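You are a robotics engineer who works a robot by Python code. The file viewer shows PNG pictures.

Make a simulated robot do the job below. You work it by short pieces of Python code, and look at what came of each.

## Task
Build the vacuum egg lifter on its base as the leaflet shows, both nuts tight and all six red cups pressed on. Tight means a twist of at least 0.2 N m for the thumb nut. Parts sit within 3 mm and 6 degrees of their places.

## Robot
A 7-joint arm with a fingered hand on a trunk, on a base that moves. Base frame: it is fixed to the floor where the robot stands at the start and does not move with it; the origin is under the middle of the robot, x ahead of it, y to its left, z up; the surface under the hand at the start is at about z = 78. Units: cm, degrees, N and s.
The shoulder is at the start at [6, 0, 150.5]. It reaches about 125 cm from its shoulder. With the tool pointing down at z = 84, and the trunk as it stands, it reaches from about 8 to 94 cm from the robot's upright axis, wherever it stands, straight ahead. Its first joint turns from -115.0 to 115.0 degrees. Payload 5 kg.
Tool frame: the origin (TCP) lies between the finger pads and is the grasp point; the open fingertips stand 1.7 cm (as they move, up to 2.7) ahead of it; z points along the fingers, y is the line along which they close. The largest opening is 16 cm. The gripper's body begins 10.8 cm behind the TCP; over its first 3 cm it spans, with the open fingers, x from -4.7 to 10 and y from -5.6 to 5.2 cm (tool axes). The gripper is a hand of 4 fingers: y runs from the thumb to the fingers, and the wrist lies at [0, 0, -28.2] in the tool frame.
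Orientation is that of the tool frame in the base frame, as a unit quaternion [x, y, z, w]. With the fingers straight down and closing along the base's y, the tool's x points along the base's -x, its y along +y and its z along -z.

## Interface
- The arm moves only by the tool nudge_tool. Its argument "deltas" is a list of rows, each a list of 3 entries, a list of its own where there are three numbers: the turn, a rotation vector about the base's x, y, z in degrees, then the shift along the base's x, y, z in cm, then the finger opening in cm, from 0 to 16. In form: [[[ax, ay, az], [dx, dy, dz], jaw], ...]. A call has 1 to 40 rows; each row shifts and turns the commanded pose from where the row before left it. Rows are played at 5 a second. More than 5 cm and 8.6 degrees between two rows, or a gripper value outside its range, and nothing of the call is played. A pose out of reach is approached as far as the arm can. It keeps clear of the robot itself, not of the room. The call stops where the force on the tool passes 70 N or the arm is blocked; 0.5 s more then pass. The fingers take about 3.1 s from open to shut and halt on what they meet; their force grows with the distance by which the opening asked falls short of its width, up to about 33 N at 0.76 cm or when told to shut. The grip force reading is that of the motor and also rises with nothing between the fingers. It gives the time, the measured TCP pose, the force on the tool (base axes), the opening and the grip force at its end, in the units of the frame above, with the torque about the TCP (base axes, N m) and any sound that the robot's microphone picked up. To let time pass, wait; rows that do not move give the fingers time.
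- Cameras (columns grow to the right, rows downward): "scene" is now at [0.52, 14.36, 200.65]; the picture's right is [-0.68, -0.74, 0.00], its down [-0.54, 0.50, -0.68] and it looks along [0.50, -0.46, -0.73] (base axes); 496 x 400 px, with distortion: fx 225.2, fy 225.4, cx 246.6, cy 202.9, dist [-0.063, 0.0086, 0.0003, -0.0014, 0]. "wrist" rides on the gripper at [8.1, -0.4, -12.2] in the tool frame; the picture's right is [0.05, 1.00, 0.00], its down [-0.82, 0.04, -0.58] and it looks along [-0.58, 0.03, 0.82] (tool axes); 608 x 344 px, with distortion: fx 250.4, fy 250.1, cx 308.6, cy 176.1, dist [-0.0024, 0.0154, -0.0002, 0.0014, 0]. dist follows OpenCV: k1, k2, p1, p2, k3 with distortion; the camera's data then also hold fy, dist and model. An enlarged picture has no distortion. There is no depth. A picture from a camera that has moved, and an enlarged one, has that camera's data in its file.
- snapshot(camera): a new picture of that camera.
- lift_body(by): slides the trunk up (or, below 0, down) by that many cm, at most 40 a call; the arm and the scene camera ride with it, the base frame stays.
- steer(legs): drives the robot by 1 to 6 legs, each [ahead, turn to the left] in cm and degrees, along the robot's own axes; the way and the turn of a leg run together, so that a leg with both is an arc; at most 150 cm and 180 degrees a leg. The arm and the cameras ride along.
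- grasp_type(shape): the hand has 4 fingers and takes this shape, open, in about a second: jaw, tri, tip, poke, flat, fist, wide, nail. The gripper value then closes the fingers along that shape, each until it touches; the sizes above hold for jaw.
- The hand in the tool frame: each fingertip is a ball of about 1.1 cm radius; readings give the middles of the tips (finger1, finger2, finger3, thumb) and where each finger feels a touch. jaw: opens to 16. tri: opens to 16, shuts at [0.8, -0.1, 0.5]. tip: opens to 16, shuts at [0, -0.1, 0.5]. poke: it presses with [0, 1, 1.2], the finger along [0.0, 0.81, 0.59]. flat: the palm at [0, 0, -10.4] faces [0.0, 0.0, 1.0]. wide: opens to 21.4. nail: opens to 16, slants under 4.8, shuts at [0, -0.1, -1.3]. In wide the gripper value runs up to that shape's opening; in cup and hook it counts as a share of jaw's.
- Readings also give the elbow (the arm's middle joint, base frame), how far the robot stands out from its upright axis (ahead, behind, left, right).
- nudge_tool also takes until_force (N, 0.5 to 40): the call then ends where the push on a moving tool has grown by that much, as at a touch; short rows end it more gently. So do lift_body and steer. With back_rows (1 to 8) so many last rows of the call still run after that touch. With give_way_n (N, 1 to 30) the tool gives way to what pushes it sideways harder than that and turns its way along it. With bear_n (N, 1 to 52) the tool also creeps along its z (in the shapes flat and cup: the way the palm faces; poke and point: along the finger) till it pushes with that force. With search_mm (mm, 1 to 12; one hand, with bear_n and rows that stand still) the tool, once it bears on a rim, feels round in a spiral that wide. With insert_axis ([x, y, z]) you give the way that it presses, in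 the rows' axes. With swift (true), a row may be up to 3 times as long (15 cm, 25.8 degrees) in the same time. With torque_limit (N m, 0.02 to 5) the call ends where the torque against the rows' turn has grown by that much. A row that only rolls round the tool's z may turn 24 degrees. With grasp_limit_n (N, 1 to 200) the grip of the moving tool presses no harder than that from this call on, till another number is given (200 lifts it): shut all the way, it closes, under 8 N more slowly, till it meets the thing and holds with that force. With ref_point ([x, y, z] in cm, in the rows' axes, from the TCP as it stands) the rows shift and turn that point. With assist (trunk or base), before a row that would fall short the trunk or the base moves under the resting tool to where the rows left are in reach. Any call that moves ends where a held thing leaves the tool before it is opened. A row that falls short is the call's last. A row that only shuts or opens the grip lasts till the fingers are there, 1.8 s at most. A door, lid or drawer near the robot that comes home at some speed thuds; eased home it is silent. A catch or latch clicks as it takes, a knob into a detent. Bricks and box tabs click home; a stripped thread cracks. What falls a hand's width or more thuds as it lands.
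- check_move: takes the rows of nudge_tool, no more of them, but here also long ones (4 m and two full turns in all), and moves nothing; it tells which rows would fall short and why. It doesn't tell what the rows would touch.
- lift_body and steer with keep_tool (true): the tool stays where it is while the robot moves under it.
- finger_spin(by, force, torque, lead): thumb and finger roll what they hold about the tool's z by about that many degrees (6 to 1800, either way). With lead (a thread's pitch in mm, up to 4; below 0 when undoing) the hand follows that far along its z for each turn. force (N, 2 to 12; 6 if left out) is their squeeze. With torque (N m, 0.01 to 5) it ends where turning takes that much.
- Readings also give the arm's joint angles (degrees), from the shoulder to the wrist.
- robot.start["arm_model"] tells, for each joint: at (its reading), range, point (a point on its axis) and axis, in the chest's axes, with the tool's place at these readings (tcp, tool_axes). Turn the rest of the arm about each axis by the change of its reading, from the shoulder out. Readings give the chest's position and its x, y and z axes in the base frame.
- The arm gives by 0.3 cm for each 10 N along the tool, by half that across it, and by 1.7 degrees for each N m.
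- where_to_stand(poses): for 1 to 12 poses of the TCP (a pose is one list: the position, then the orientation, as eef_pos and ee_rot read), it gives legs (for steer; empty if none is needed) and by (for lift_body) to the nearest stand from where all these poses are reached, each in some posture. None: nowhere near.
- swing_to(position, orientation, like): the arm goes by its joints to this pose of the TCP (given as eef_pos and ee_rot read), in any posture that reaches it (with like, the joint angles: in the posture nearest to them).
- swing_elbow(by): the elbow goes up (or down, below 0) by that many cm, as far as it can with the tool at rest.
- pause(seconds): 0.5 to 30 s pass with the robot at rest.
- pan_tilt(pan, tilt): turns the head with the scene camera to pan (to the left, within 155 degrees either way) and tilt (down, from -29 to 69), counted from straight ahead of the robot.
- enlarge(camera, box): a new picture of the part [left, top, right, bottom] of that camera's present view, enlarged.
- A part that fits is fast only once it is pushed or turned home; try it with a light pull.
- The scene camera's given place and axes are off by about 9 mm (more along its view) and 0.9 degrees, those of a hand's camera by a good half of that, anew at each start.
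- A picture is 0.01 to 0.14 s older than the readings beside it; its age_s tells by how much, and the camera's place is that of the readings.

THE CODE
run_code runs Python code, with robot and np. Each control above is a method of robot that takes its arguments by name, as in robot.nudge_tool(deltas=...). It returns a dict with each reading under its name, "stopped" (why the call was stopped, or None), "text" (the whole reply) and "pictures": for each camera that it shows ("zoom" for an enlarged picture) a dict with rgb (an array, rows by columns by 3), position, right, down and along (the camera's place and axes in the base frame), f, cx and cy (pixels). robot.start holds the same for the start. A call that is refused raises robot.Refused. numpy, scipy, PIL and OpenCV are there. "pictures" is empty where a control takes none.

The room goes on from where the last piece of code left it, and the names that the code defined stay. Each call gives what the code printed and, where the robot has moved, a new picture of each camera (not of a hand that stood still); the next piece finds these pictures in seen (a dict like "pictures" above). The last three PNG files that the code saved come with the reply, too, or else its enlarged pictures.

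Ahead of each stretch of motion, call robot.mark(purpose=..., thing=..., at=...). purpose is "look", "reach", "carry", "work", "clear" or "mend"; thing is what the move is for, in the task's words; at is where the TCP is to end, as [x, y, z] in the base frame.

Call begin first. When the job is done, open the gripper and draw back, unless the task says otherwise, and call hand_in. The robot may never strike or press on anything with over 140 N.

Request:
begin()

```text
The code runs in /workdir/runs/start0.
t: 0.0
eef_pos: [73.33, 23.59, 111.76]
ee_rot: [0.0, 1.0, 0.0, 0.0]
wrist_force: [0.5, -0.1, 0.4]
torque: [-0.01, 0.01, 0.0]
width: 15.99
gripper_force: 0.0
shape: jaw
fingertips: [[3.0, 9.12, 0.65], [0.03, 9.03, 0.69], [-2.94, 9.0, 0.73], [-0.05, -9.19, 0.42]]
joint angles: [2.8, 59.2, 32.0, 93.7, -44.4, 40.5, -38.4]
elbow: [50.94, -0.0, 172.88]
trunk travel left (down, up): [-86.0, 13.0]
robot x, y, heading: [-0.01, 0.05, -0.0]
stands out: [80.0, 31.0, 35.0, 35.0]
chest position: [0.05, 0.05, 150.46]
chest axes: [[1.0, 0.0, -0.0001], [0.0, 1.0, -0.0001], [0.0001, 0.0001, 1.0]]
head pan, tilt: [-42.6, 47.0]
at 0 s; pictures: scene, wrist
```

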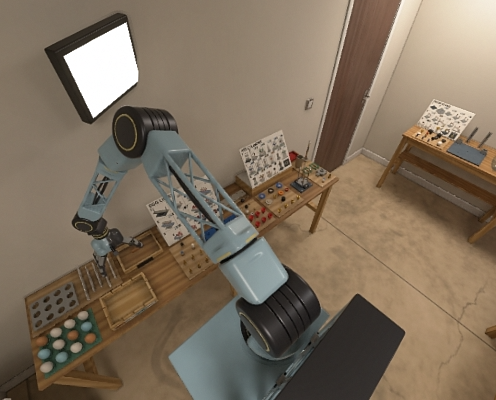

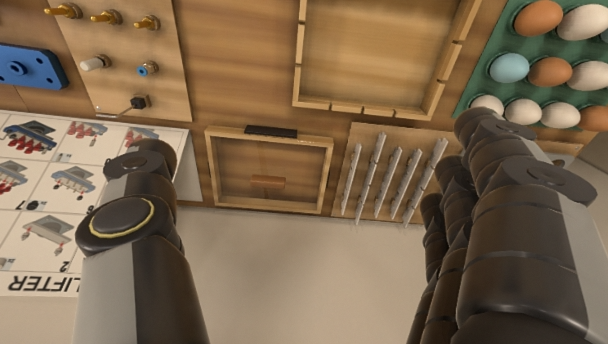

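```python
from PIL import Image
import cv2, json
def save(p,name,scale=1):
    im=Image.fromarray(p['rgb'])
    if scale!=1: im=im.resize((im.width*scale,im.height*scale),Image.LANCZOS)
    im.save(name)
print(robot.start.keys())
print(json.dumps(robot.start['arm_model'],default=str))
for k,v in robot.start['pictures'].items():
    print(k,{a:b for a,b in v.items() if a!='rgb'})
z=robot.enlarge(camera='scene',box=[130,160,290,290]); save(z['pictures']['zoom'],'a.png')
print({a:b for a,b in z['pictures']['zoom'].items() if a!='rgb'}, z['pictures']['zoom']['rgb'].shape)
z=robot.enlarge(camera='scene',box=[220,120,350,230]); save(z['pictures']['zoom'],'b.png')
z=robot.enlarge(camera='wrist',box=[0,100,200,310]); save(z['pictures']['zoom'],'c.png')
```

```text
dict_keys(['stopped', 'text', 't', 'eef_pos', 'ee_rot', 'wrist_force', 'torque', 'width', 'gripper_force', 'shape', 'fingertips', 'joint angles', 'elbow', 'trunk travel left (down, up)', 'robot x, y, heading', 'stands out', 'chest position', 'chest axes', 'head pan, tilt', 'pictures', 'arm_model'])
{"at": [2.8, 59.15, 31.95, 93.75, -44.43, 40.5, -38.39], "range": [[-112.0, 112.0], [-18.0, 155.0], [-147.0, 147.0], [2.0, 147.0], [-164.0, 164.0], [-115.0, 115.0], [-172.0, 172.0]], "point": [[5.98, -0.02, -9.99], [5.98, -0.02, 0.01], [18.82, -0.65, 7.69], [50.78, 0.07, 22.46], [60.55, 7.54, 13.26], [73.2, 23.49, -10.57], [73.2, 23.49, -17.57]], "axis": [[0.0001, 0.0001, -1.0], [0.0489, 0.9988, 0.0001], [0.8575, -0.0421, 0.5128], [-0.2296, 0.8607, 0.4544], [0.4035, 0.5091, -0.7603], [-0.784, 0.6208, -0.0004], [0.0004, -0.0002, -1.0]], "slides": [false, false, false, false, false, false, false], "tcp": [73.21, 23.49, -38.74], "tool_axes": [[-1.0, -0.0003, -0.0004], [-0.0003, 1.0, -0.0002], [0.0004, -0.0002, -1.0]]}
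scene {'position': array([  0.52,  14.36, 200.65]), 'right': array([-6.775e-01, -7.355e-01,  2.000e-04]), 'down': array([-0.5384,  0.4958, -0.6814]), 'along': array([ 0.5011, -0.4617, -0.7319]), 'f': 225.2, 'cx': 246.6, 'cy': 202.9, 'fy': 225.4, 'dist': array([-0.063 ,  0.0086,  0.0003, -0.0014,  0.    ]), 'model': 'radial', 'age_s': 0.033}
wrist {'position': array([ 65.31,  23.03, 124.02]), 'right': array([-5.410e-02,  9.985e-01,  1.000e-04]), 'down': array([0.8153, 0.0441, 0.5774]), 'along': array([ 0.5765,  0.0313, -0.8165]), 'f': 250.4, 'cx': 308.6, 'cy': 176.1, 'fy': 250.1, 'dist': array([-0.0024,  0.0154, -0.0002,  0.0014,  0.    ]), 'model': 'radial', 'age_s': 0.04}
{'position': array([  0.52,  14.36, 200.65]), 'right': array([-6.775e-01, -7.355e-01,  2.000e-04]), 'down': array([-0.5384,  0.4958, -0.6814]), 'along': array([ 0.5011, -0.4617, -0.7319]), 'f': 668.6, 'cx': 359.8, 'cy': 129.4, 'age_s': 0.033} (394, 496, 3)
at 0 s; pictures: a.png, b.png, c.png
```

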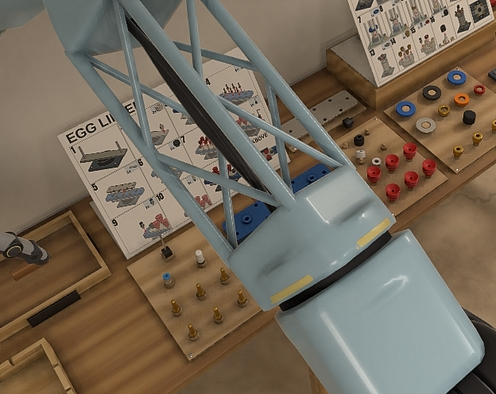

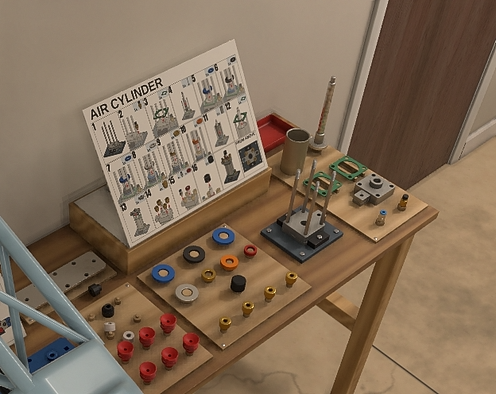

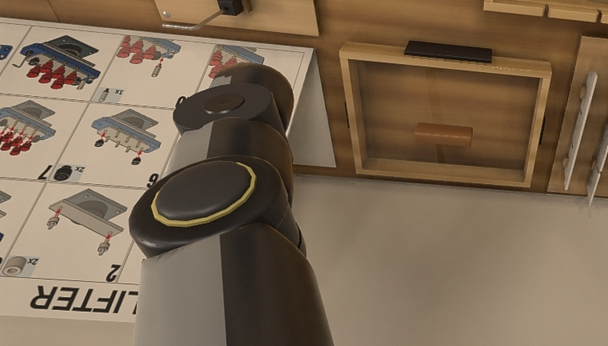

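```python
from scipy.spatial.transform import Rotation as Rot
def ray(p,u,v):
    fx=p['f']; fy=p.get('fy',fx)
    if 'dist' in p and p['dist'] is not None:
        K=np.array([[fx,0,p['cx']],[0,fy,p['cy']],[0,0,1]])
        x,y=cv2.undistortPoints(np.array([[[u,v]]],float),K,np.array(p['dist'],float))[0,0]
    else:
        x,y=(u-p['cx'])/fx,(v-p['cy'])/fy
    d=np.array(p['right'])*x+np.array(p['down'])*y+np.array(p['along'])
    return d/np.linalg.norm(d)
def onz(p,u,v,z):
    d=ray(p,u,v); o=np.array(p['position'],float)
    return o+d*(z-o[2])/d[2]
def proj(p,P):
    P=np.atleast_2d(np.array(P,float))-np.array(p['position'],float)
    c=np.stack([P@p['right'],P@p['down'],P@p['along']],1)
    fx=p['f']; fy=p.get('fy',fx)
    K=np.array([[fx,0,p['cx']],[0,fy,p['cy']],[0,0,1]])
    d=np.array(p['dist'],float) if 'dist' in p else np.zeros(5)
    return cv2.projectPoints(c,np.zeros(3),np.zeros(3),K,d)[0][:,0]
np.set_printoptions(precision=2,suppress=True,linewidth=150)
za=robot.enlarge(camera='scene',box=[130,160,290,290])['pictures']['zoom']
for n,(u,v) in dict(lc=(127,265),bl=(190,360),br=(262,310),blue=(250,215),cup=(400,172),leafl=(125,258),plate=(325,113),edge=(260,345),edge2=(496,165)).items():
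    print(n,onz(za,u,v,78))
s=robot.start['pictures']['scene']
for uv in [(43,388),(25,297),(338,179),(305,157)]: print(uv,onz(s,*uv,78))
w=robot.start['pictures']['wrist']
for uv in [(15,68),(93,63),(147,68),(138,102),(110,16),(191,121),(100,117)]: print(uv,onz(w,*uv,79))
z=robot.enlarge(camera='scene',box=[140,170,240,250]); save(z['pictures']['zoom'],'a.png',2)
z=robot.enlarge(camera='wrist',box=[0,0,200,125]); save(z['pictures']['zoom'],'c.png',2)
```

```text
lc [89.01 -0.45 78.  ]
bl [62.35  1.18 78.  ]
br [ 61.41 -15.12  78.  ]
blue [ 81.88 -27.18  78.  ]
cup [ 67.92 -60.68  78.  ]
leafl [90.83 -0.99 78.  ]
plate [ 94.77 -60.34  78.  ]
edge [ 55.76 -10.39  78.  ]
edge2 [ 53.92 -79.07  78.  ]
(43, 388) [63.19 78.64 78.  ]
(25, 297) [115.64  77.26  78.  ]
(338, 179) [  52.73 -137.85   78.  ]
(305, 157) [  90.53 -142.23   78.  ]
(15, 68) [ 77.87 -24.94  79.  ]
(93, 63) [ 76.09 -12.22  79.  ]
(147, 68) [76.29 -3.65 79.  ]
(138, 102) [82.28 -7.14 79.  ]
(110, 16) [69.24 -6.72 79.  ]
(191, 121) [85.45  1.66 79.  ]
(100, 117) [ 85.63 -15.18  79.  ]
at 0 s; pictures: a.png, c.png
```

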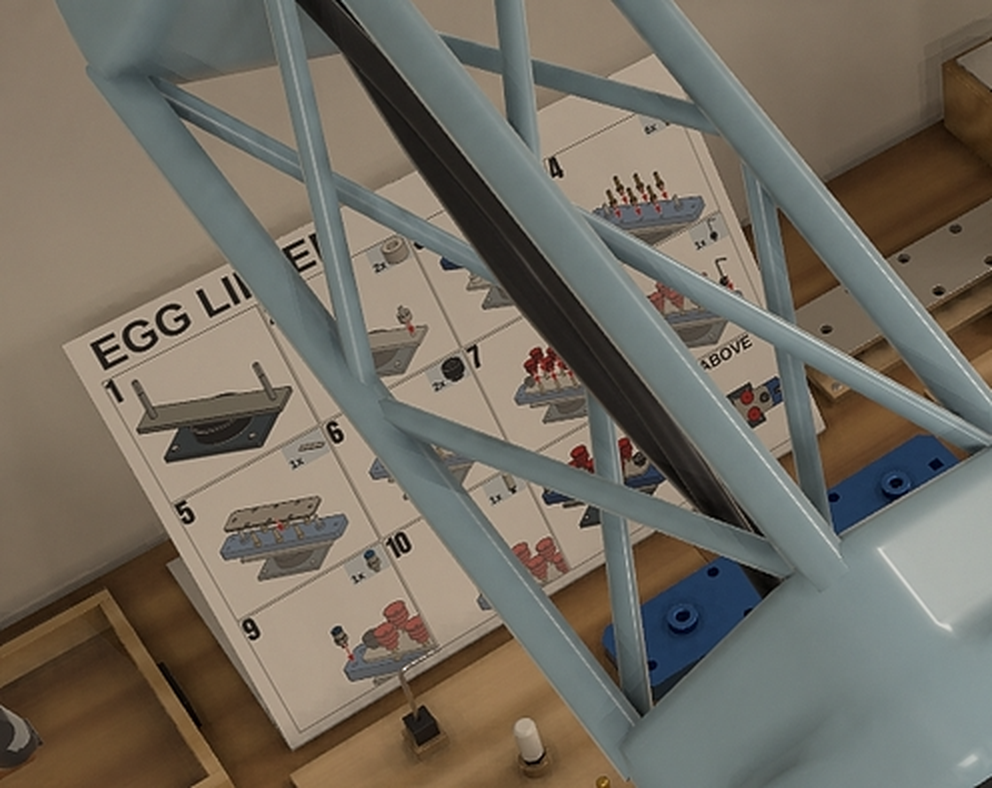

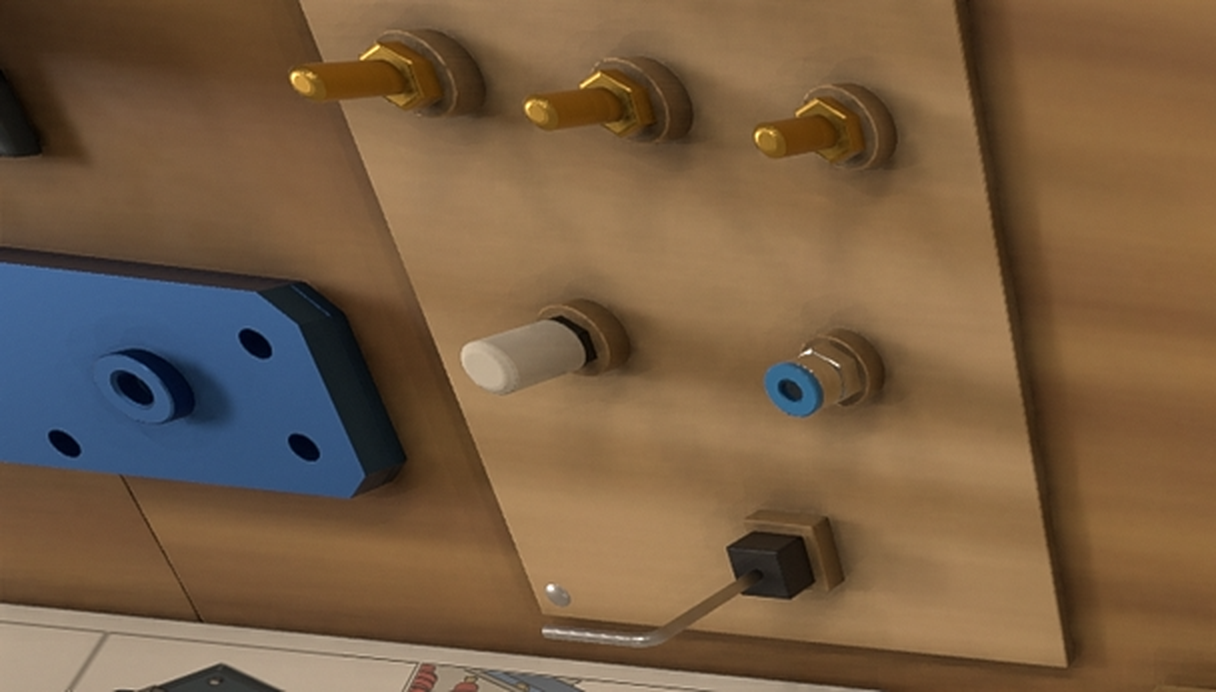

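```python
def show(r,keys=('stopped','t','eef_pos','ee_rot','wrist_force','torque','width','gripper_force','fingertips','joint angles','elbow')):
    for k in keys:
        if k in r: print(k,':',r[k])
robot.mark(purpose='reach',thing='egg lifter kit',at=[79,-7,111.8])
r=robot.steer(legs=[[0,-80],[31,0],[0,80]])
print(r['text'])
r=robot.pan_tilt(pan=-10,tilt=55)
print(r['text'])
```

```text
t: 9.4
eef_pos: [78.99, -7.4, 111.64]
ee_rot: [0.001, 1.0, 0.0, 0.0]
wrist_force: [0.1, 0.4, -0.6]
torque: [0.0, 0.03, -0.01]
width: 15.99
gripper_force: 0.2
shape: jaw
fingertips: [[3.01, 9.08, 0.59], [0.09, 8.96, 0.56], [-2.94, 8.91, 0.57], [-0.05, -9.19, 0.42]]
joint angles: [2.8, 59.1, 31.8, 93.8, -44.3, 40.5, -38.5]
elbow: [56.86, -30.52, 173.0]
trunk travel left (down, up): [-86.0, 13.0]
robot x, y, heading: [5.5, -30.69, -0.3]
stands out: [80.0, 31.0, 35.0, 35.0]
chest position: [5.77, -30.77, 150.49]
chest axes: [[1.0, -0.0016, -0.0002], [0.0016, 1.0, 0.0002], [0.0002, -0.0002, 1.0]]
head pan, tilt: [-42.7, 47.1]
t: 10.7
eef_pos: [79.0, -7.42, 111.63]
ee_rot: [0.001, 1.0, 0.0, 0.0]
wrist_force: [-0.7, -0.6, 0.3]
torque: [0.0, 0.02, 0.0]
width: 15.99
gripper_force: 0.1
shape: jaw
fingertips: [[3.01, 9.08, 0.59], [0.09, 8.96, 0.56], [-2.94, 8.91, 0.57], [-0.05, -9.19, 0.42]]
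joint angles: [2.8, 59.1, 31.9, 93.8, -44.3, 40.5, -38.5]
elbow: [56.38, -30.77, 173.22]
trunk travel left (down, up): [-86.0, 13.0]
robot x, y, heading: [5.5, -30.69, -0.3]
stands out: [80.0, 31.0, 35.0, 35.0]
chest position: [5.77, -30.72, 150.49]
chest axes: [[1.0, -0.0026, -0.0001], [0.0026, 1.0, -0.0002], [0.0001, 0.0002, 1.0]]
head pan, tilt: [-10.1, 55.1]
at 11 s; pictures: scene, wrist
```

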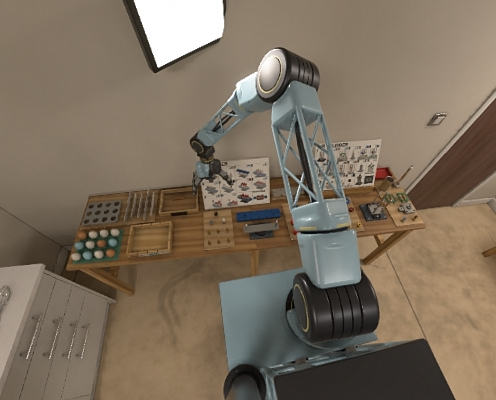

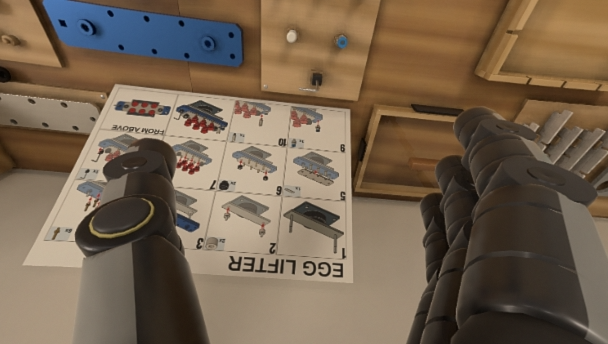

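```python
def zoom(cam,box,name=None,scale=1,rot=False):
    z=robot.enlarge(camera=cam,box=[int(round(b)) for b in box])['pictures']['zoom']
    if name:
        im=Image.fromarray(z['rgb'])
        if scale!=1: im=im.resize((int(im.width*scale),int(im.height*scale)),Image.LANCZOS)
        if rot: im=im.rotate(180)
        im.save(name)
    return z
V0w=seen['wrist']; V0s=seen['scene']
print({a:b for a,b in V0s.items() if a!='rgb'})
z=zoom('scene',[195,150,280,218],'a.png',2.4)
z=zoom('wrist',[180,170,360,275],'b.png',2,True)
z=zoom('wrist',[200,85,360,175],'c.png',2,True)
```

```text
{'position': array([  7.63, -11.78, 199.47]), 'right': array([-0.18, -0.98,  0.  ]), 'down': array([-0.81,  0.15, -0.57]), 'along': array([ 0.56, -0.1 , -0.82]), 'f': 225.2, 'cx': 246.6, 'cy': 202.9, 'fy': 225.4, 'dist': array([-0.06,  0.01,  0.  , -0.  ,  0.  ]), 'model': 'radial', 'age_s': 0.031}
at 11 s; pictures: a.png, b.png, c.png
```

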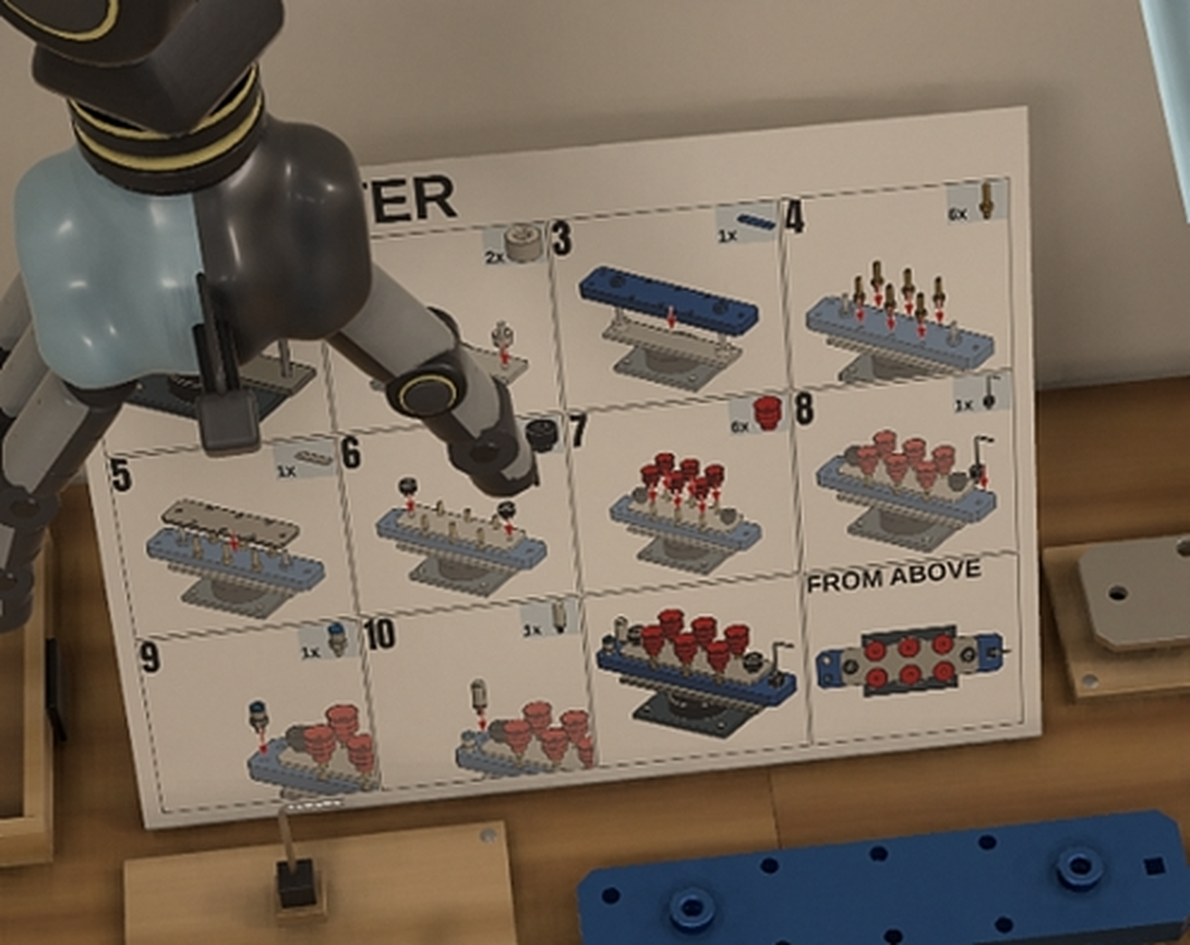

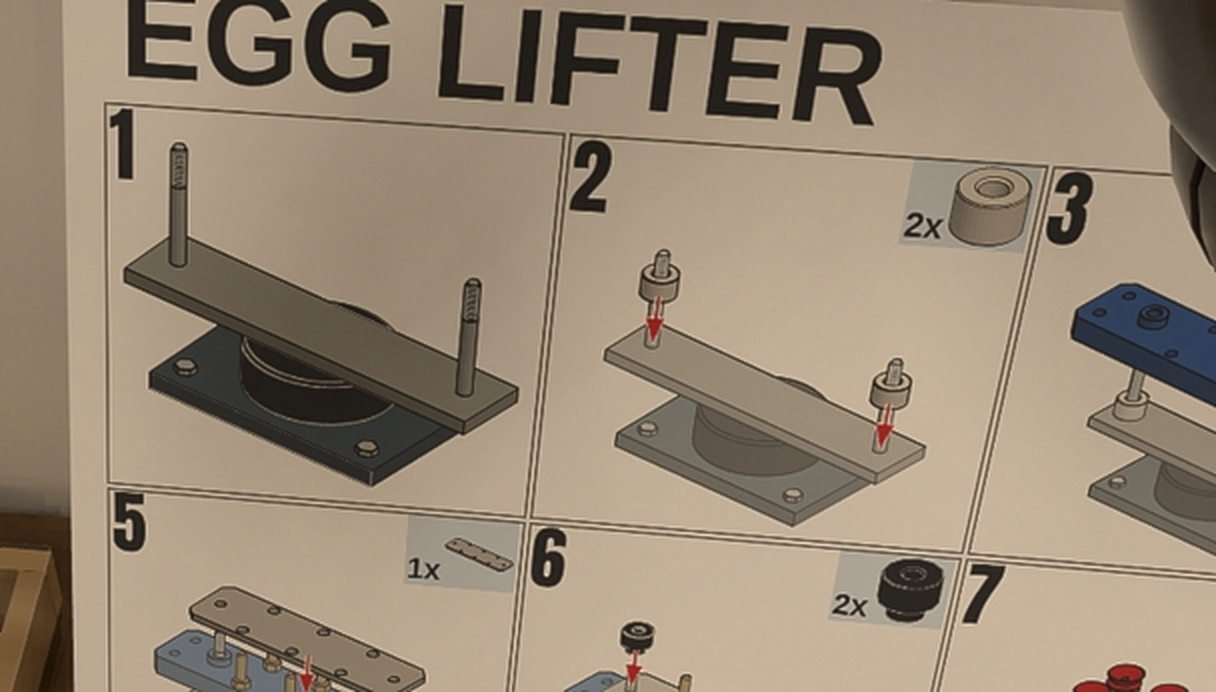

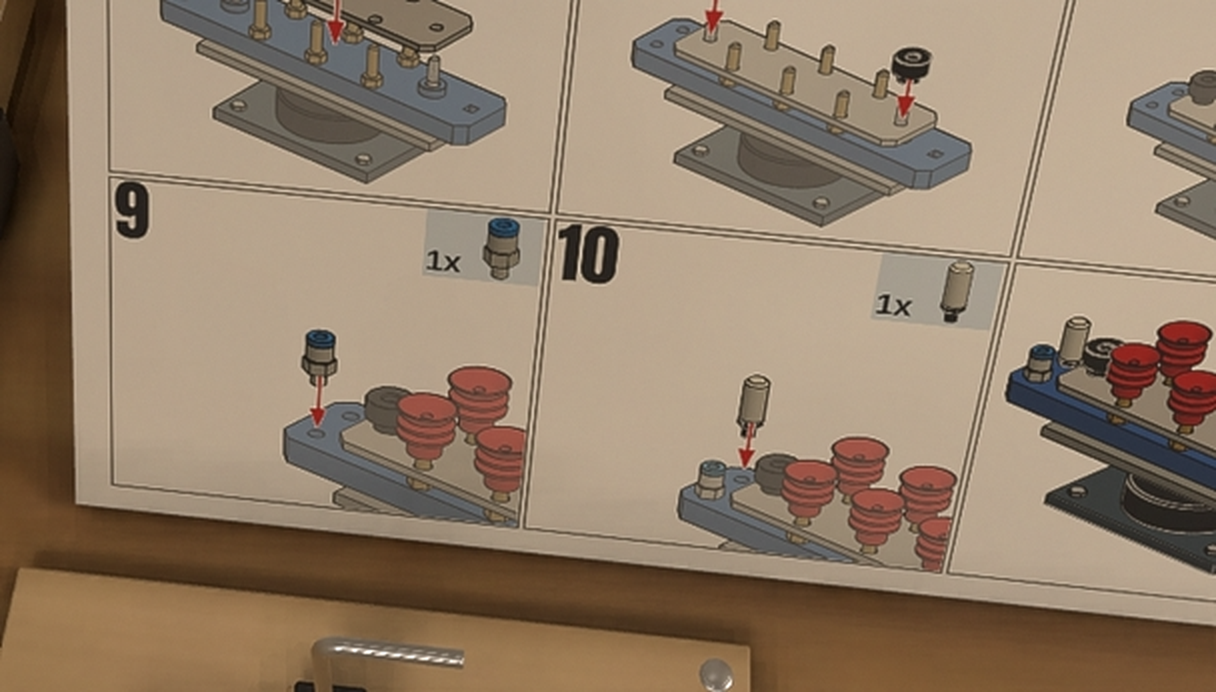

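```python
z=zoom('wrist',[95,80,235,160],'a.png',2,True)
z=zoom('wrist',[30,125,230,270],'b.png',2,True)
z=zoom('scene',[225,195,300,255],'c.png',2.4)
```

```text
at 11 s; pictures: a.png, b.png, c.png
```

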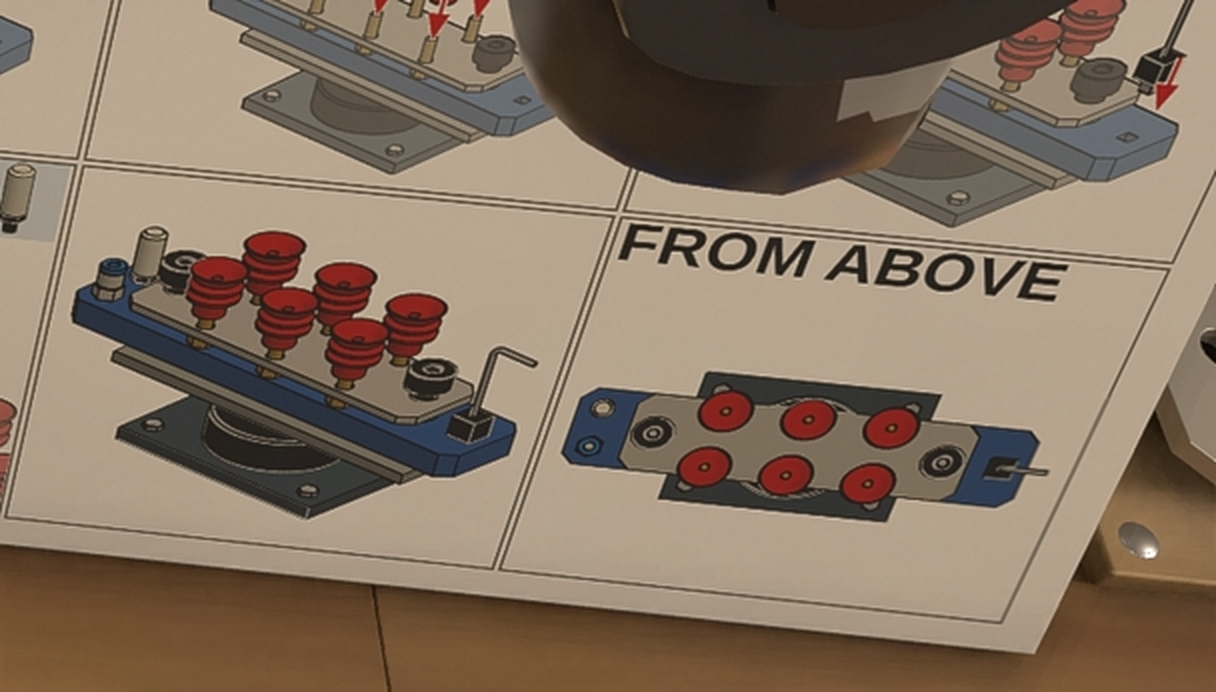

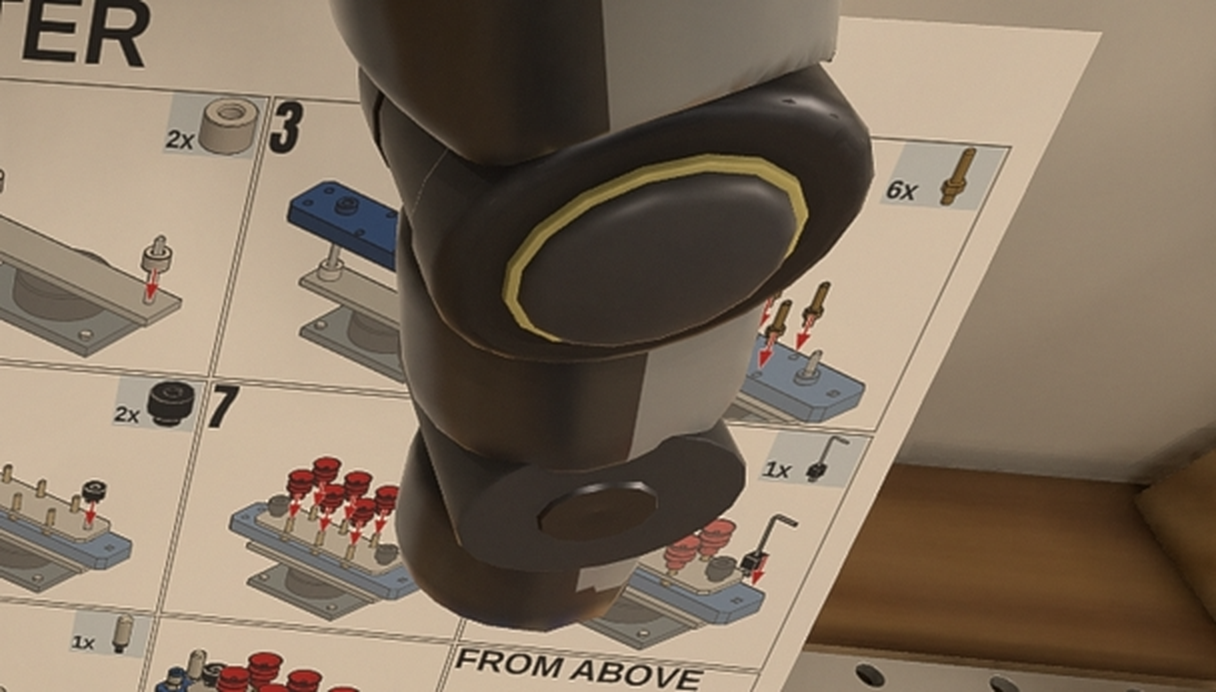

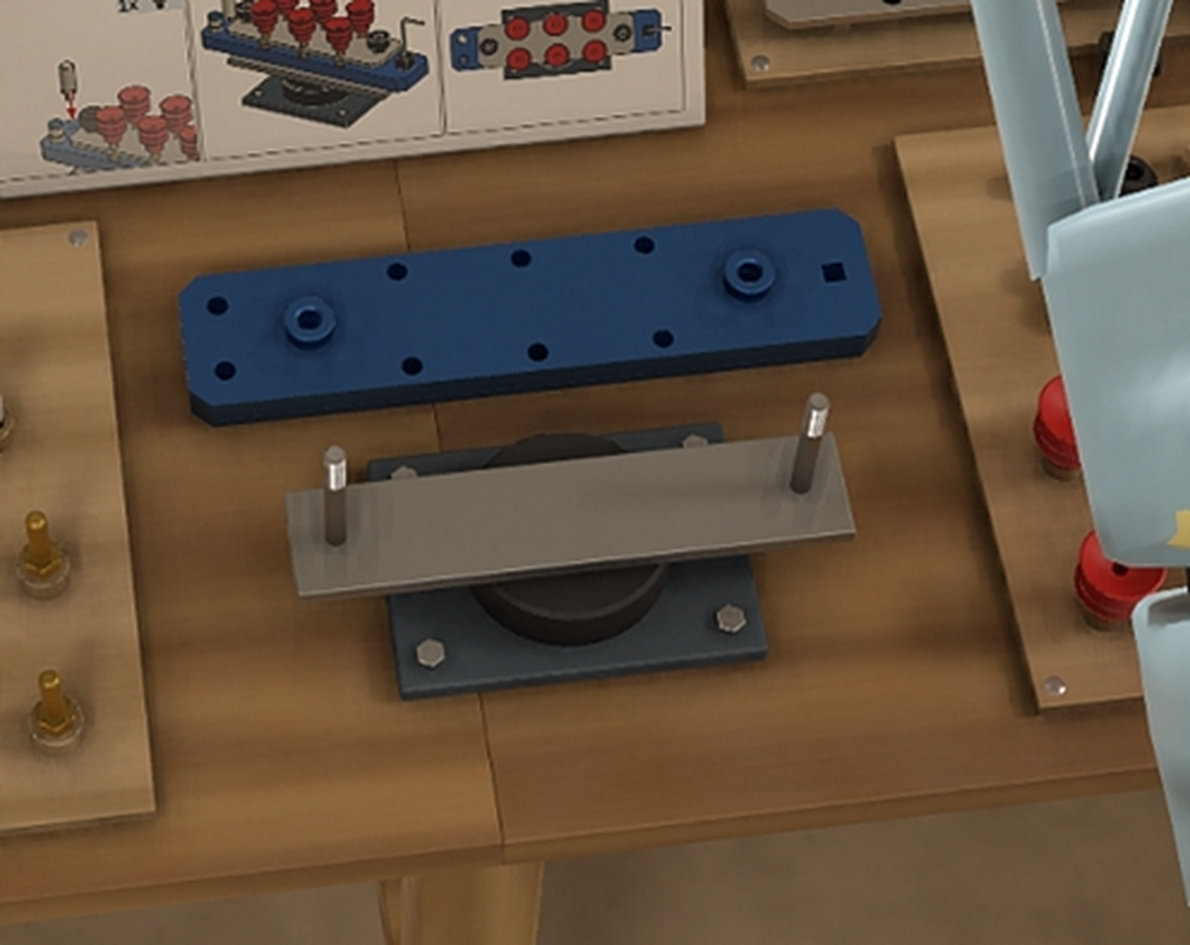

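```python
zs=zoom('scene',[225,195,300,255])
print(zs['rgb'].shape)
for n,(u,v,h) in dict(b1=(402,699,78),b2=(766,658,78),m1=(212,426,78),m2=(862,355,78),hl=(310,319,80.2),hr=(749,272,80.2),sl=(336,542,83),sr=(801,489,83),slt=(335,454,89),srt=(818,401,89)).items():
    print(n,onz(zs,u/2.4,v/2.4,h))
zb=None
# earlier enlarged view of the right board (start pose)
zst=dict(za); 
z=zoom('scene',[275,180,365,252],'a.png',2.4)
z=zoom('wrist',[0,0,130,140],'b.png',2,True)
z=zoom('wrist',[20,0,260,100],'c.png',2,True)
```

```text
(394, 496, 3)
b1 [ 64.75 -24.38  78.  ]
b2 [ 63.97 -38.3   78.  ]
m1 [ 77.71 -19.19  78.  ]
m2 [ 76.33 -45.37  78.  ]
hl [ 80.58 -23.65  80.2 ]
hr [ 79.64 -41.32  80.2 ]
sl [ 69.11 -22.64  83.  ]
sr [ 68.22 -40.21  83.  ]
slt [ 69.44 -22.67  89.  ]
srt [ 68.51 -40.26  89.  ]
at 11 s; pictures: a.png, b.png, c.png
```

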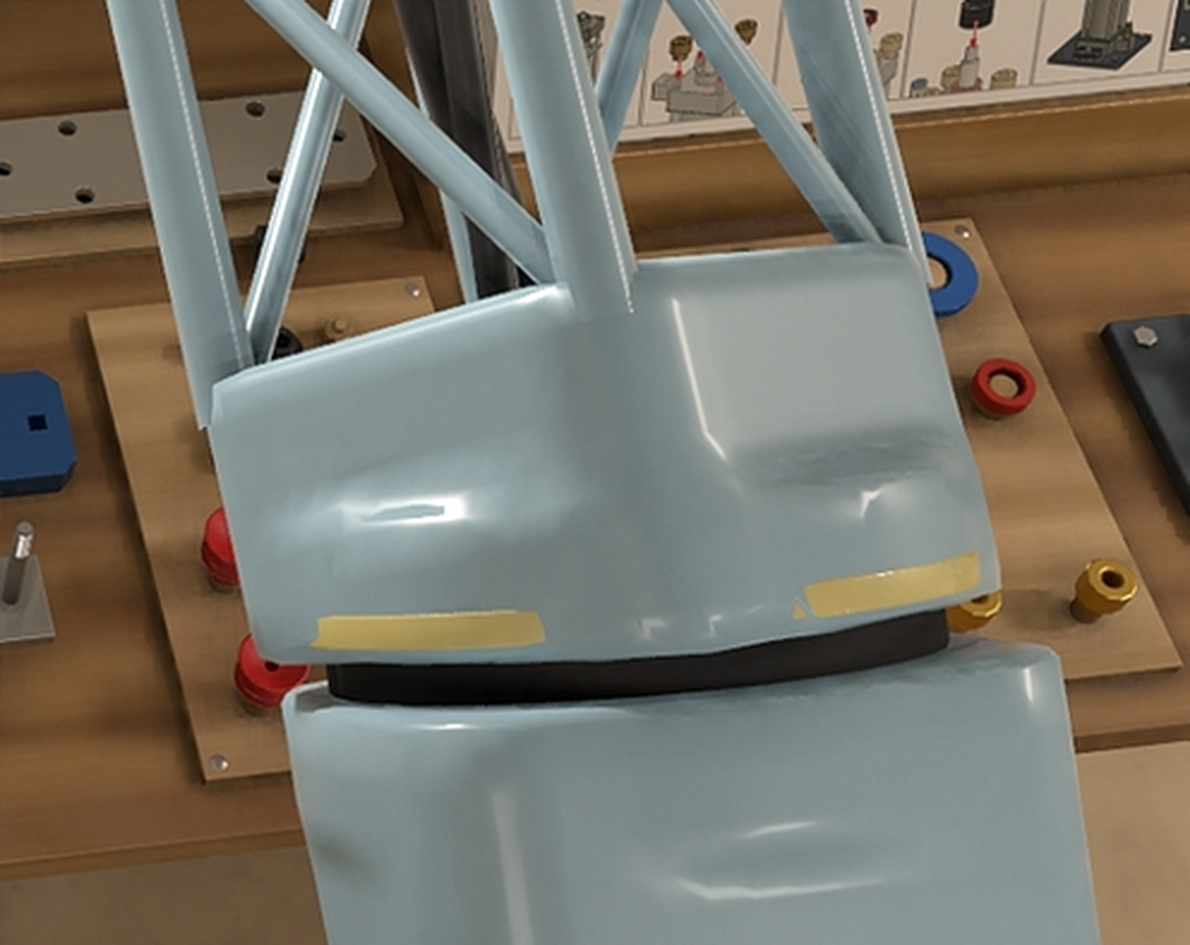

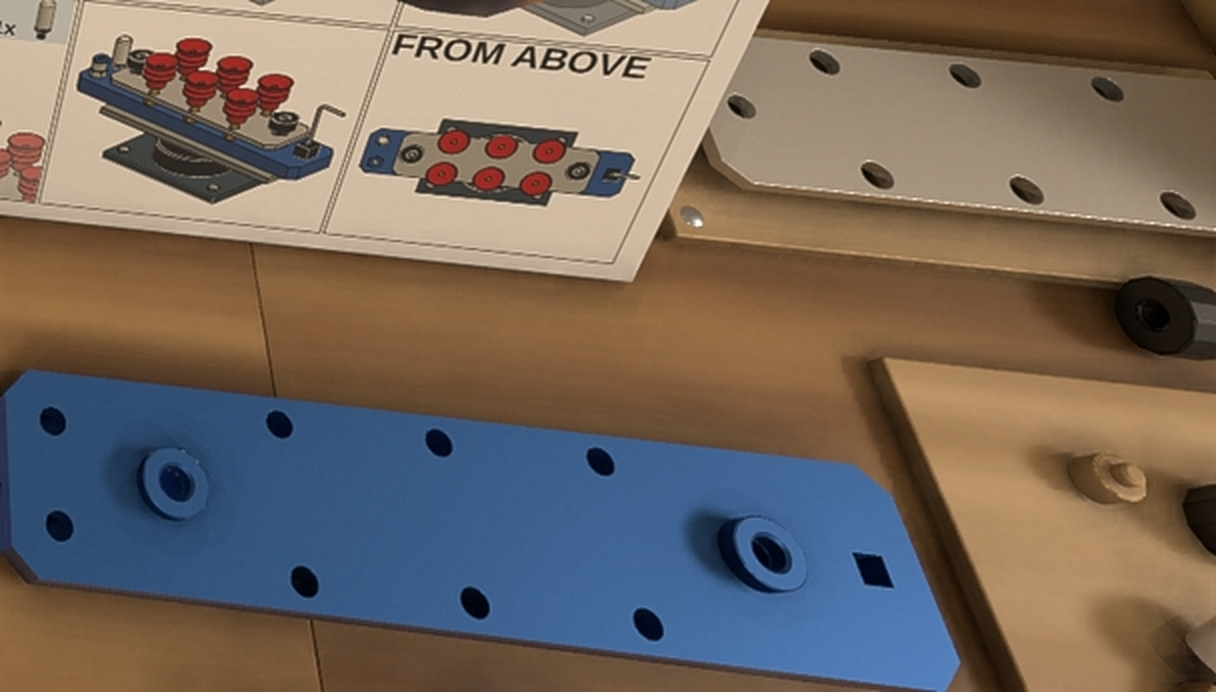

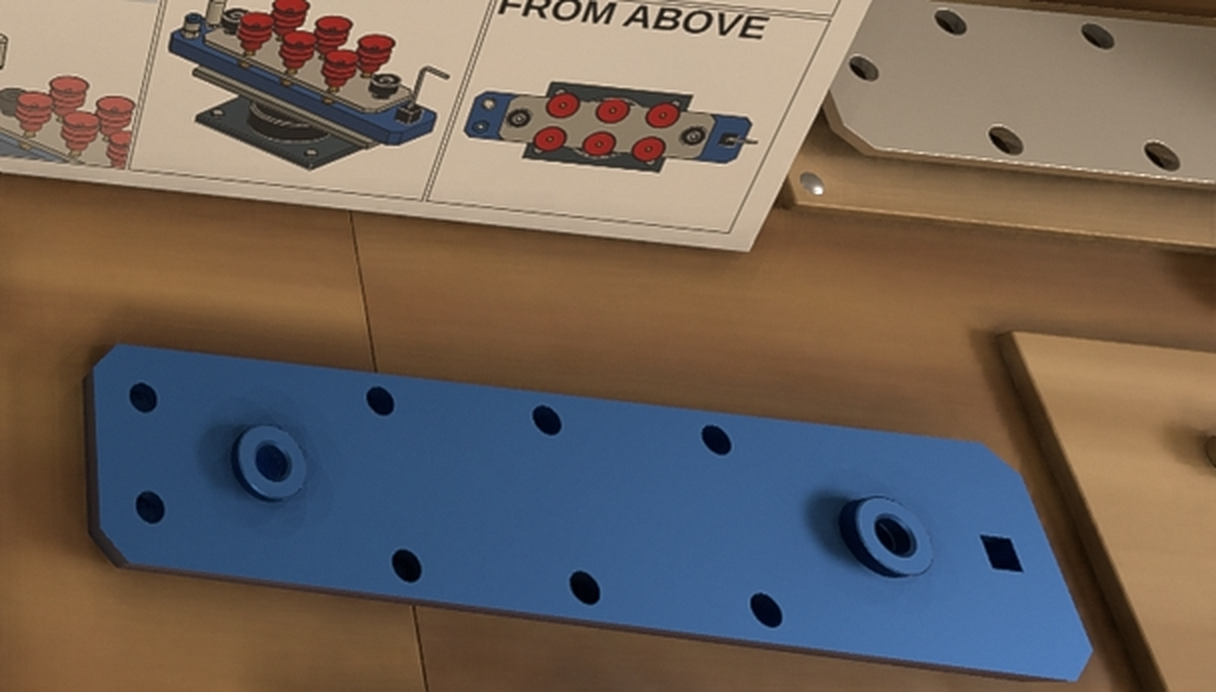

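```python
import time, os
t0=time.time(); z=zoom('wrist',[0,0,152,86]); print(time.time()-t0, z['rgb'].shape, {a:b for a,b in z.items() if a!='rgb'})
r=robot.snapshot(camera='wrist'); print(r['text']); print(r.keys())
print(repr(r['pictures']['wrist']['position'].tolist()),r['pictures']['wrist']['right'].tolist(),r['pictures']['wrist']['down'].tolist(),r['pictures']['wrist']['along'].tolist())
print(r.get('eef_pos'),r.get('ee_rot'))
print(os.getcwd(),os.listdir('.'))
```

```text
0.5436093807220459 (346, 608, 3) {'position': array([ 70.99,  -8.03, 124.17]), 'right': array([-0.05,  1.  , -0.  ]), 'down': array([0.82, 0.04, 0.58]), 'along': array([ 0.58,  0.03, -0.82]), 'f': 990.7, 'cx': 1205.1, 'cy': 691.4, 'age_s': 0.038}
taken
dict_keys(['stopped', 'text', 'taken', 'pictures'])
[70.99, -8.03, 124.17] [-0.0487, 0.9988, -0.001] [0.8162, 0.0403, 0.5763] [0.5757, 0.0272, -0.8172]
None None
/workdir/runs/start0 ['now.json', '.link', '.new', 'a.png', '.mark', 'c.png', '.shown', 'printed.txt', 'pics', 'b.png']
at 11 s; pictures: 021_zoom.png
```

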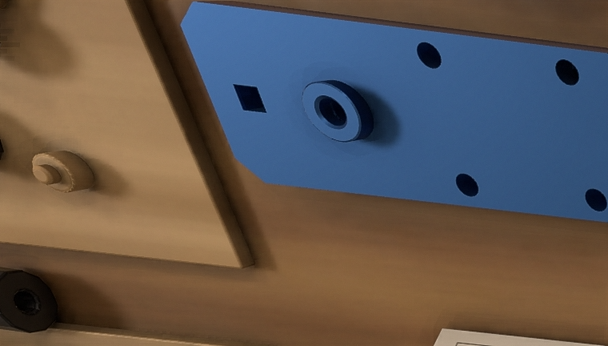

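```python
from scipy.spatial.transform import Slerp
from scipy.optimize import least_squares
R0=Rot.from_quat([0,1,0,0])
def Ryaw(y): return Rot.from_euler('z',y,degrees=True)*R0
class S: pass
S.last=None; S.log=[]
S.cp=np.array([79.0,-7.42,111.63]); S.cR=R0; S.jaw=16.0   # commanded pose as tracked
def note(r,v=True):
    S.last=r
    S.p=np.array(r['eef_pos'],float); S.R=Rot.from_quat(r['ee_rot'])
    S.log.append({k:x for k,x in r.items() if k not in('pictures',)})
    if v:
        e=(S.R*S.cR.inv()).as_rotvec(degrees=True)
        print('t',r['t'],'stop',r['stopped'],'p',S.p,'cmd',S.cp,'rot err',e,'F',r['wrist_force'],'T',r['torque'],'w',r['width'],'g',r['gripper_force'])
        extra=[l for l in r['text'].split('\n') if not l.split(':')[0] in ('t','eef_pos','ee_rot','wrist_force','torque','width','gripper_force','shape','fingertips','joint angles','elbow','trunk travel left (down, up)','robot x, y, heading','stands out','chest position','chest axes','head pan, tilt')]
        if extra: print('   ',extra)
    return r
def plan(wps,v=4.0,w=7.5,blend=3.0,p0=None,R_0=None,j0=None,acc=1.5):
    """wps: list of (pos,R or None,jaw or None); a flowing path with rounded corners"""
    P=[S.cp.copy() if p0 is None else np.array(p0,float)]; Rs=[S.cR if R_0 is None else R_0]; J=[S.jaw if j0 is None else j0]
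    for p,R,j in wps:
        P.append(np.array(p,float)); Rs.append(Rs[-1] if R is None else R); J.append(J[-1] if j is None else j)
    P=np.array(P); n=len(P)
    L=np.linalg.norm(np.diff(P,axis=0),axis=1)
    A=np.array([(Rs[i+1]*Rs[i].inv()).magnitude()*180/np.pi for i in range(n-1)])
    C=np.maximum(np.maximum(L,A*v/w),1e-3); s=np.r_[0,np.cumsum(C)]
    sl=Slerp(s,Rot.from_quat([r.as_quat() for r in Rs]))
    def pos(x):
        for i in range(1,n-1):
            b=min(blend,0.45*C[i-1],0.45*C[i])
            if abs(x-s[i])<b:
                a=P[i]-(P[i]-P[i-1])*b/C[i-1]; c=P[i]+(P[i+1]-P[i])*b/C[i]; t=(x-s[i]+b)/(2*b)
                return (1-t)**2*a+2*t*(1-t)*P[i]+t*t*c
        return np.array([np.interp(x,s,P[:,k]) for k in range(3)])
    N=1
    while True:
        st=np.array([min(v,acc*(i+0.7),acc*(N-i-0.3)) for i in range(N)])
        if st.sum()>=s[-1]: break
        N+=1
    xs=np.minimum(np.cumsum(st)/st.sum()*s[-1],s[-1])
    rows=[]; pp=P[0]; Rp=Rs[0]
    for x in xs:
        p=pos(x); R=sl([x])[0]
        rows.append([(R*Rp.inv()).as_rotvec(degrees=True).tolist(),(p-pp).tolist(),float(np.clip(np.interp(x,s,J),0,16))])
        pp=p; Rp=R
    return rows
def play(rows,v=True,**kw):
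    r=robot.nudge_tool(deltas=rows,**kw)
    for a,d,j in rows:
        S.cp=S.cp+np.array(d); S.cR=Rot.from_rotvec(a,degrees=True)*S.cR; S.jaw=j
    note(r,v)
    return r
def go(wps,**kw):
    pk={k:kw.pop(k) for k in ('v','w','blend','acc') if k in kw}
    return play(plan(wps,**pk),**kw)
VIEWS={}
def hires(name,box=(0,0,608,344),sc=4,cam='wrist'):
    W,H=(608,344) if cam=='wrist' else (496,400)
    f0,cx0,cy0=(250.4,308.6,176.1) if cam=='wrist' else (225.2,246.6,202.9)
    tw,th=W/sc,H/sc; l,t,rr,b=box
    nx=max(1,int(np.ceil((rr-l-6)/(tw-6)))); ny=max(1,int(np.ceil((b-t-6)/(th-6))))
    f=f0*sc; cx=(cx0-l)*sc; cy=(cy0-t)*sc; ow,oh=int((rr-l)*sc),int((b-t)*sc)
    acc=np.zeros((oh,ow,3),np.float32); wt=np.zeros((oh,ow),np.float32)
    for y in (np.linspace(t,b-th,ny) if ny>1 else [np.clip((t+b-th)/2,0,H-th)]):
        for x in (np.linspace(l,rr-tw,nx) if nx>1 else [np.clip((l+rr-tw)/2,0,W-tw)]):
            z=zoom(cam,[max(0,x),max(0,y),min(W,x+tw),min(H,y+th)])
            k=f/z['f']; M=np.array([[k,0,cx-k*z['cx']],[0,k,cy-k*z['cy']]])
            h,w=z['rgb'].shape[:2]
            m=np.minimum.outer(np.minimum(np.arange(h)+.1,h-.9-np.arange(h)),np.minimum(np.arange(w)+.1,w-.9-np.arange(w))).clip(0.01,12).astype(np.float32)
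            mm=cv2.warpAffine(m,M,(ow,oh)); im=cv2.warpAffine(z['rgb'],M,(ow,oh),flags=cv2.INTER_CUBIC,borderMode=cv2.BORDER_REPLICATE)
            acc+=im*mm[...,None]; wt+=mm
    p=dict(rgb=(acc/np.maximum(wt,1e-6)[...,None]).clip(0,255).astype(np.uint8),position=np.array(z['position']),right=np.array(z['right']),down=np.array(z['down']),along=np.array(z['along']),f=f,cx=cx,cy=cy,tcp=S.p.copy(),R=S.R,cp=S.cp.copy(),cR=S.cR,name=name,tips=S.last.get('fingertips'),w=S.last['width'],cam=cam)
    VIEWS[name]=p
    return p
def crop(p,box,name,sc=1,gam=1.0,grid=0,pts=None):
    l,t,r,b=[int(x) for x in box]
    im=Image.fromarray(p['rgb']).crop((l,t,r,b))
    if sc!=1: im=im.resize((int(im.width*sc),int(im.height*sc)),Image.BICUBIC)
    a=np.array(im)
    if gam!=1: a=(255*(a/255.)**gam).astype(np.uint8)
    a=np.ascontiguousarray(a)
    if grid:
        for x in range((l//grid+1)*grid,r,grid):
            X=int((x-l+.5)*sc); cv2.line(a,(X,0),(X,8),(0,255,0),1); cv2.putText(a,str(x),(X-14,20),0,0.38,(0,255,0),1)
        for y in range((t//grid+1)*grid,b,grid):
            Y=int((y-t+.5)*sc); cv2.line(a,(0,Y),(8,Y),(0,255,0),1); cv2.putText(a,str(y),(10,Y+4),0,0.38,(0,255,0),1)
    if pts is not None:
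        for q in np.atleast_2d(pts):
            cv2.circle(a,(int(((q[0]-l+.5)*sc-.5)*16),int(((q[1]-t+.5)*sc-.5)*16)),14,(0,255,0),-1,cv2.LINE_AA,4)
    if name: Image.fromarray(a).save(name)
    return a
S.p=S.cp.copy(); S.R=R0; S.last=dict(width=16)
hires('v0',(0,0,400,160),4)
robot.mark(purpose='reach',thing='spacer',at=[76,-57,81])
r=robot.grasp_type(shape='tip'); note(r); print(r['fingertips'])
r=go([([65,-28,103],None,8)]); print(r['fingertips'],r['joint angles'])
p=hires('v1')
crop(p,(0,0,2432,1376),'a.png',0.6,grid=100)
```

```text
t 11.6 stop None p [ 79.    -7.42 111.63] cmd [ 79.    -7.42 111.63] rot err [ 0.    0.   -0.11] F [-0.2, 0.3, 0.1] T [0.01, 0.01, -0.01] w 15.99 g 0.1
[[2.97, 12.3, -1.43], [0.09, 8.96, 0.56], [-2.97, 12.31, -1.36], [-0.01, -9.32, 0.31]]
t 13.9 stop None p [ 65.08 -28.03 103.09] cmd [ 65. -28. 103.] rot err [ 0.    0.   -0.11] F [-1.1, 0.5, -0.6] T [0.02, 0.02, -0.04] w 7.51 g 0.1
    ["joints allow a turn about the tool's z of: [330.0, -150.0]"]
[[2.95, 12.31, -1.32], [0.0, 4.12, 0.62], [-3.05, 12.31, -1.31], [0.03, -5.51, 0.47]] [9.5, 55.2, 14.2, 118.5, -59.0, 13.5, -33.1]
at 14 s; pictures: scene, wrist, a.png
```

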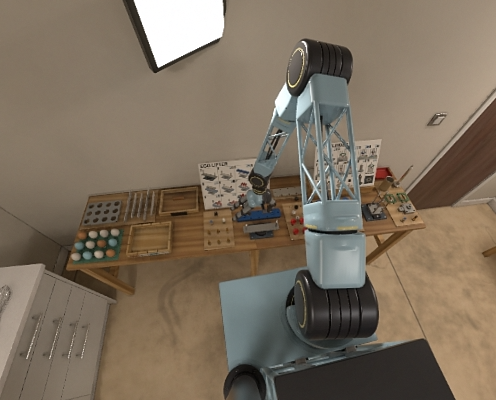

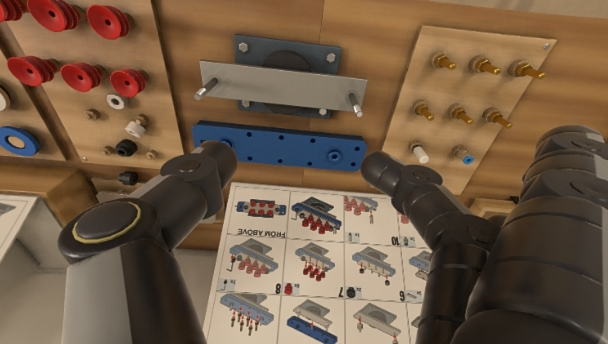

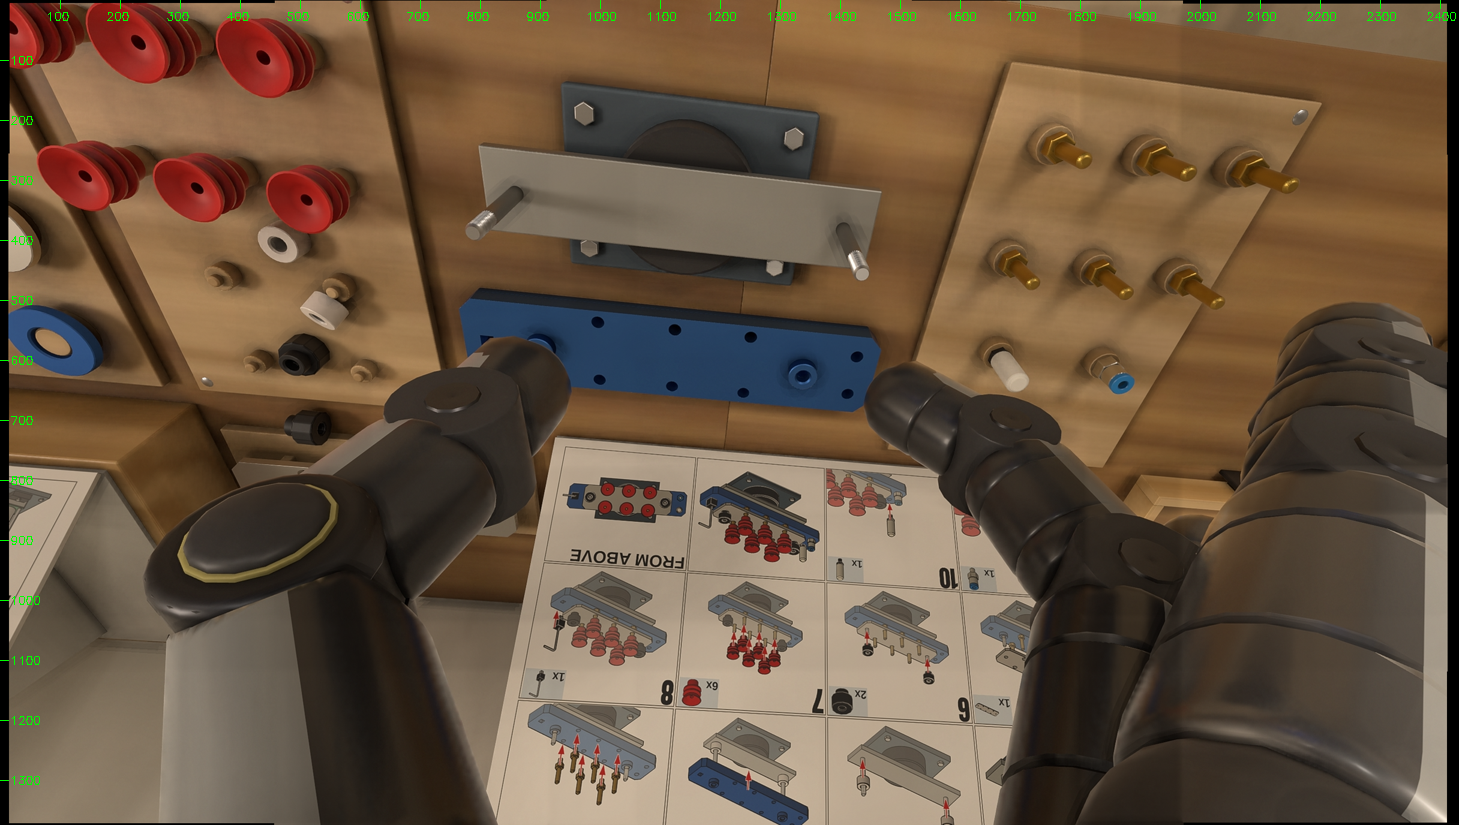

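```python
z=zoom('wrist',[80,85,180,195],'a.png',2.2,True)
z=zoom('wrist',[105,130,150,195],'b.png',2.2,True)
z=zoom('scene',[195,152,280,220],'c.png',2.6)
```

```text
at 14 s; pictures: a.png, b.png, c.png
```

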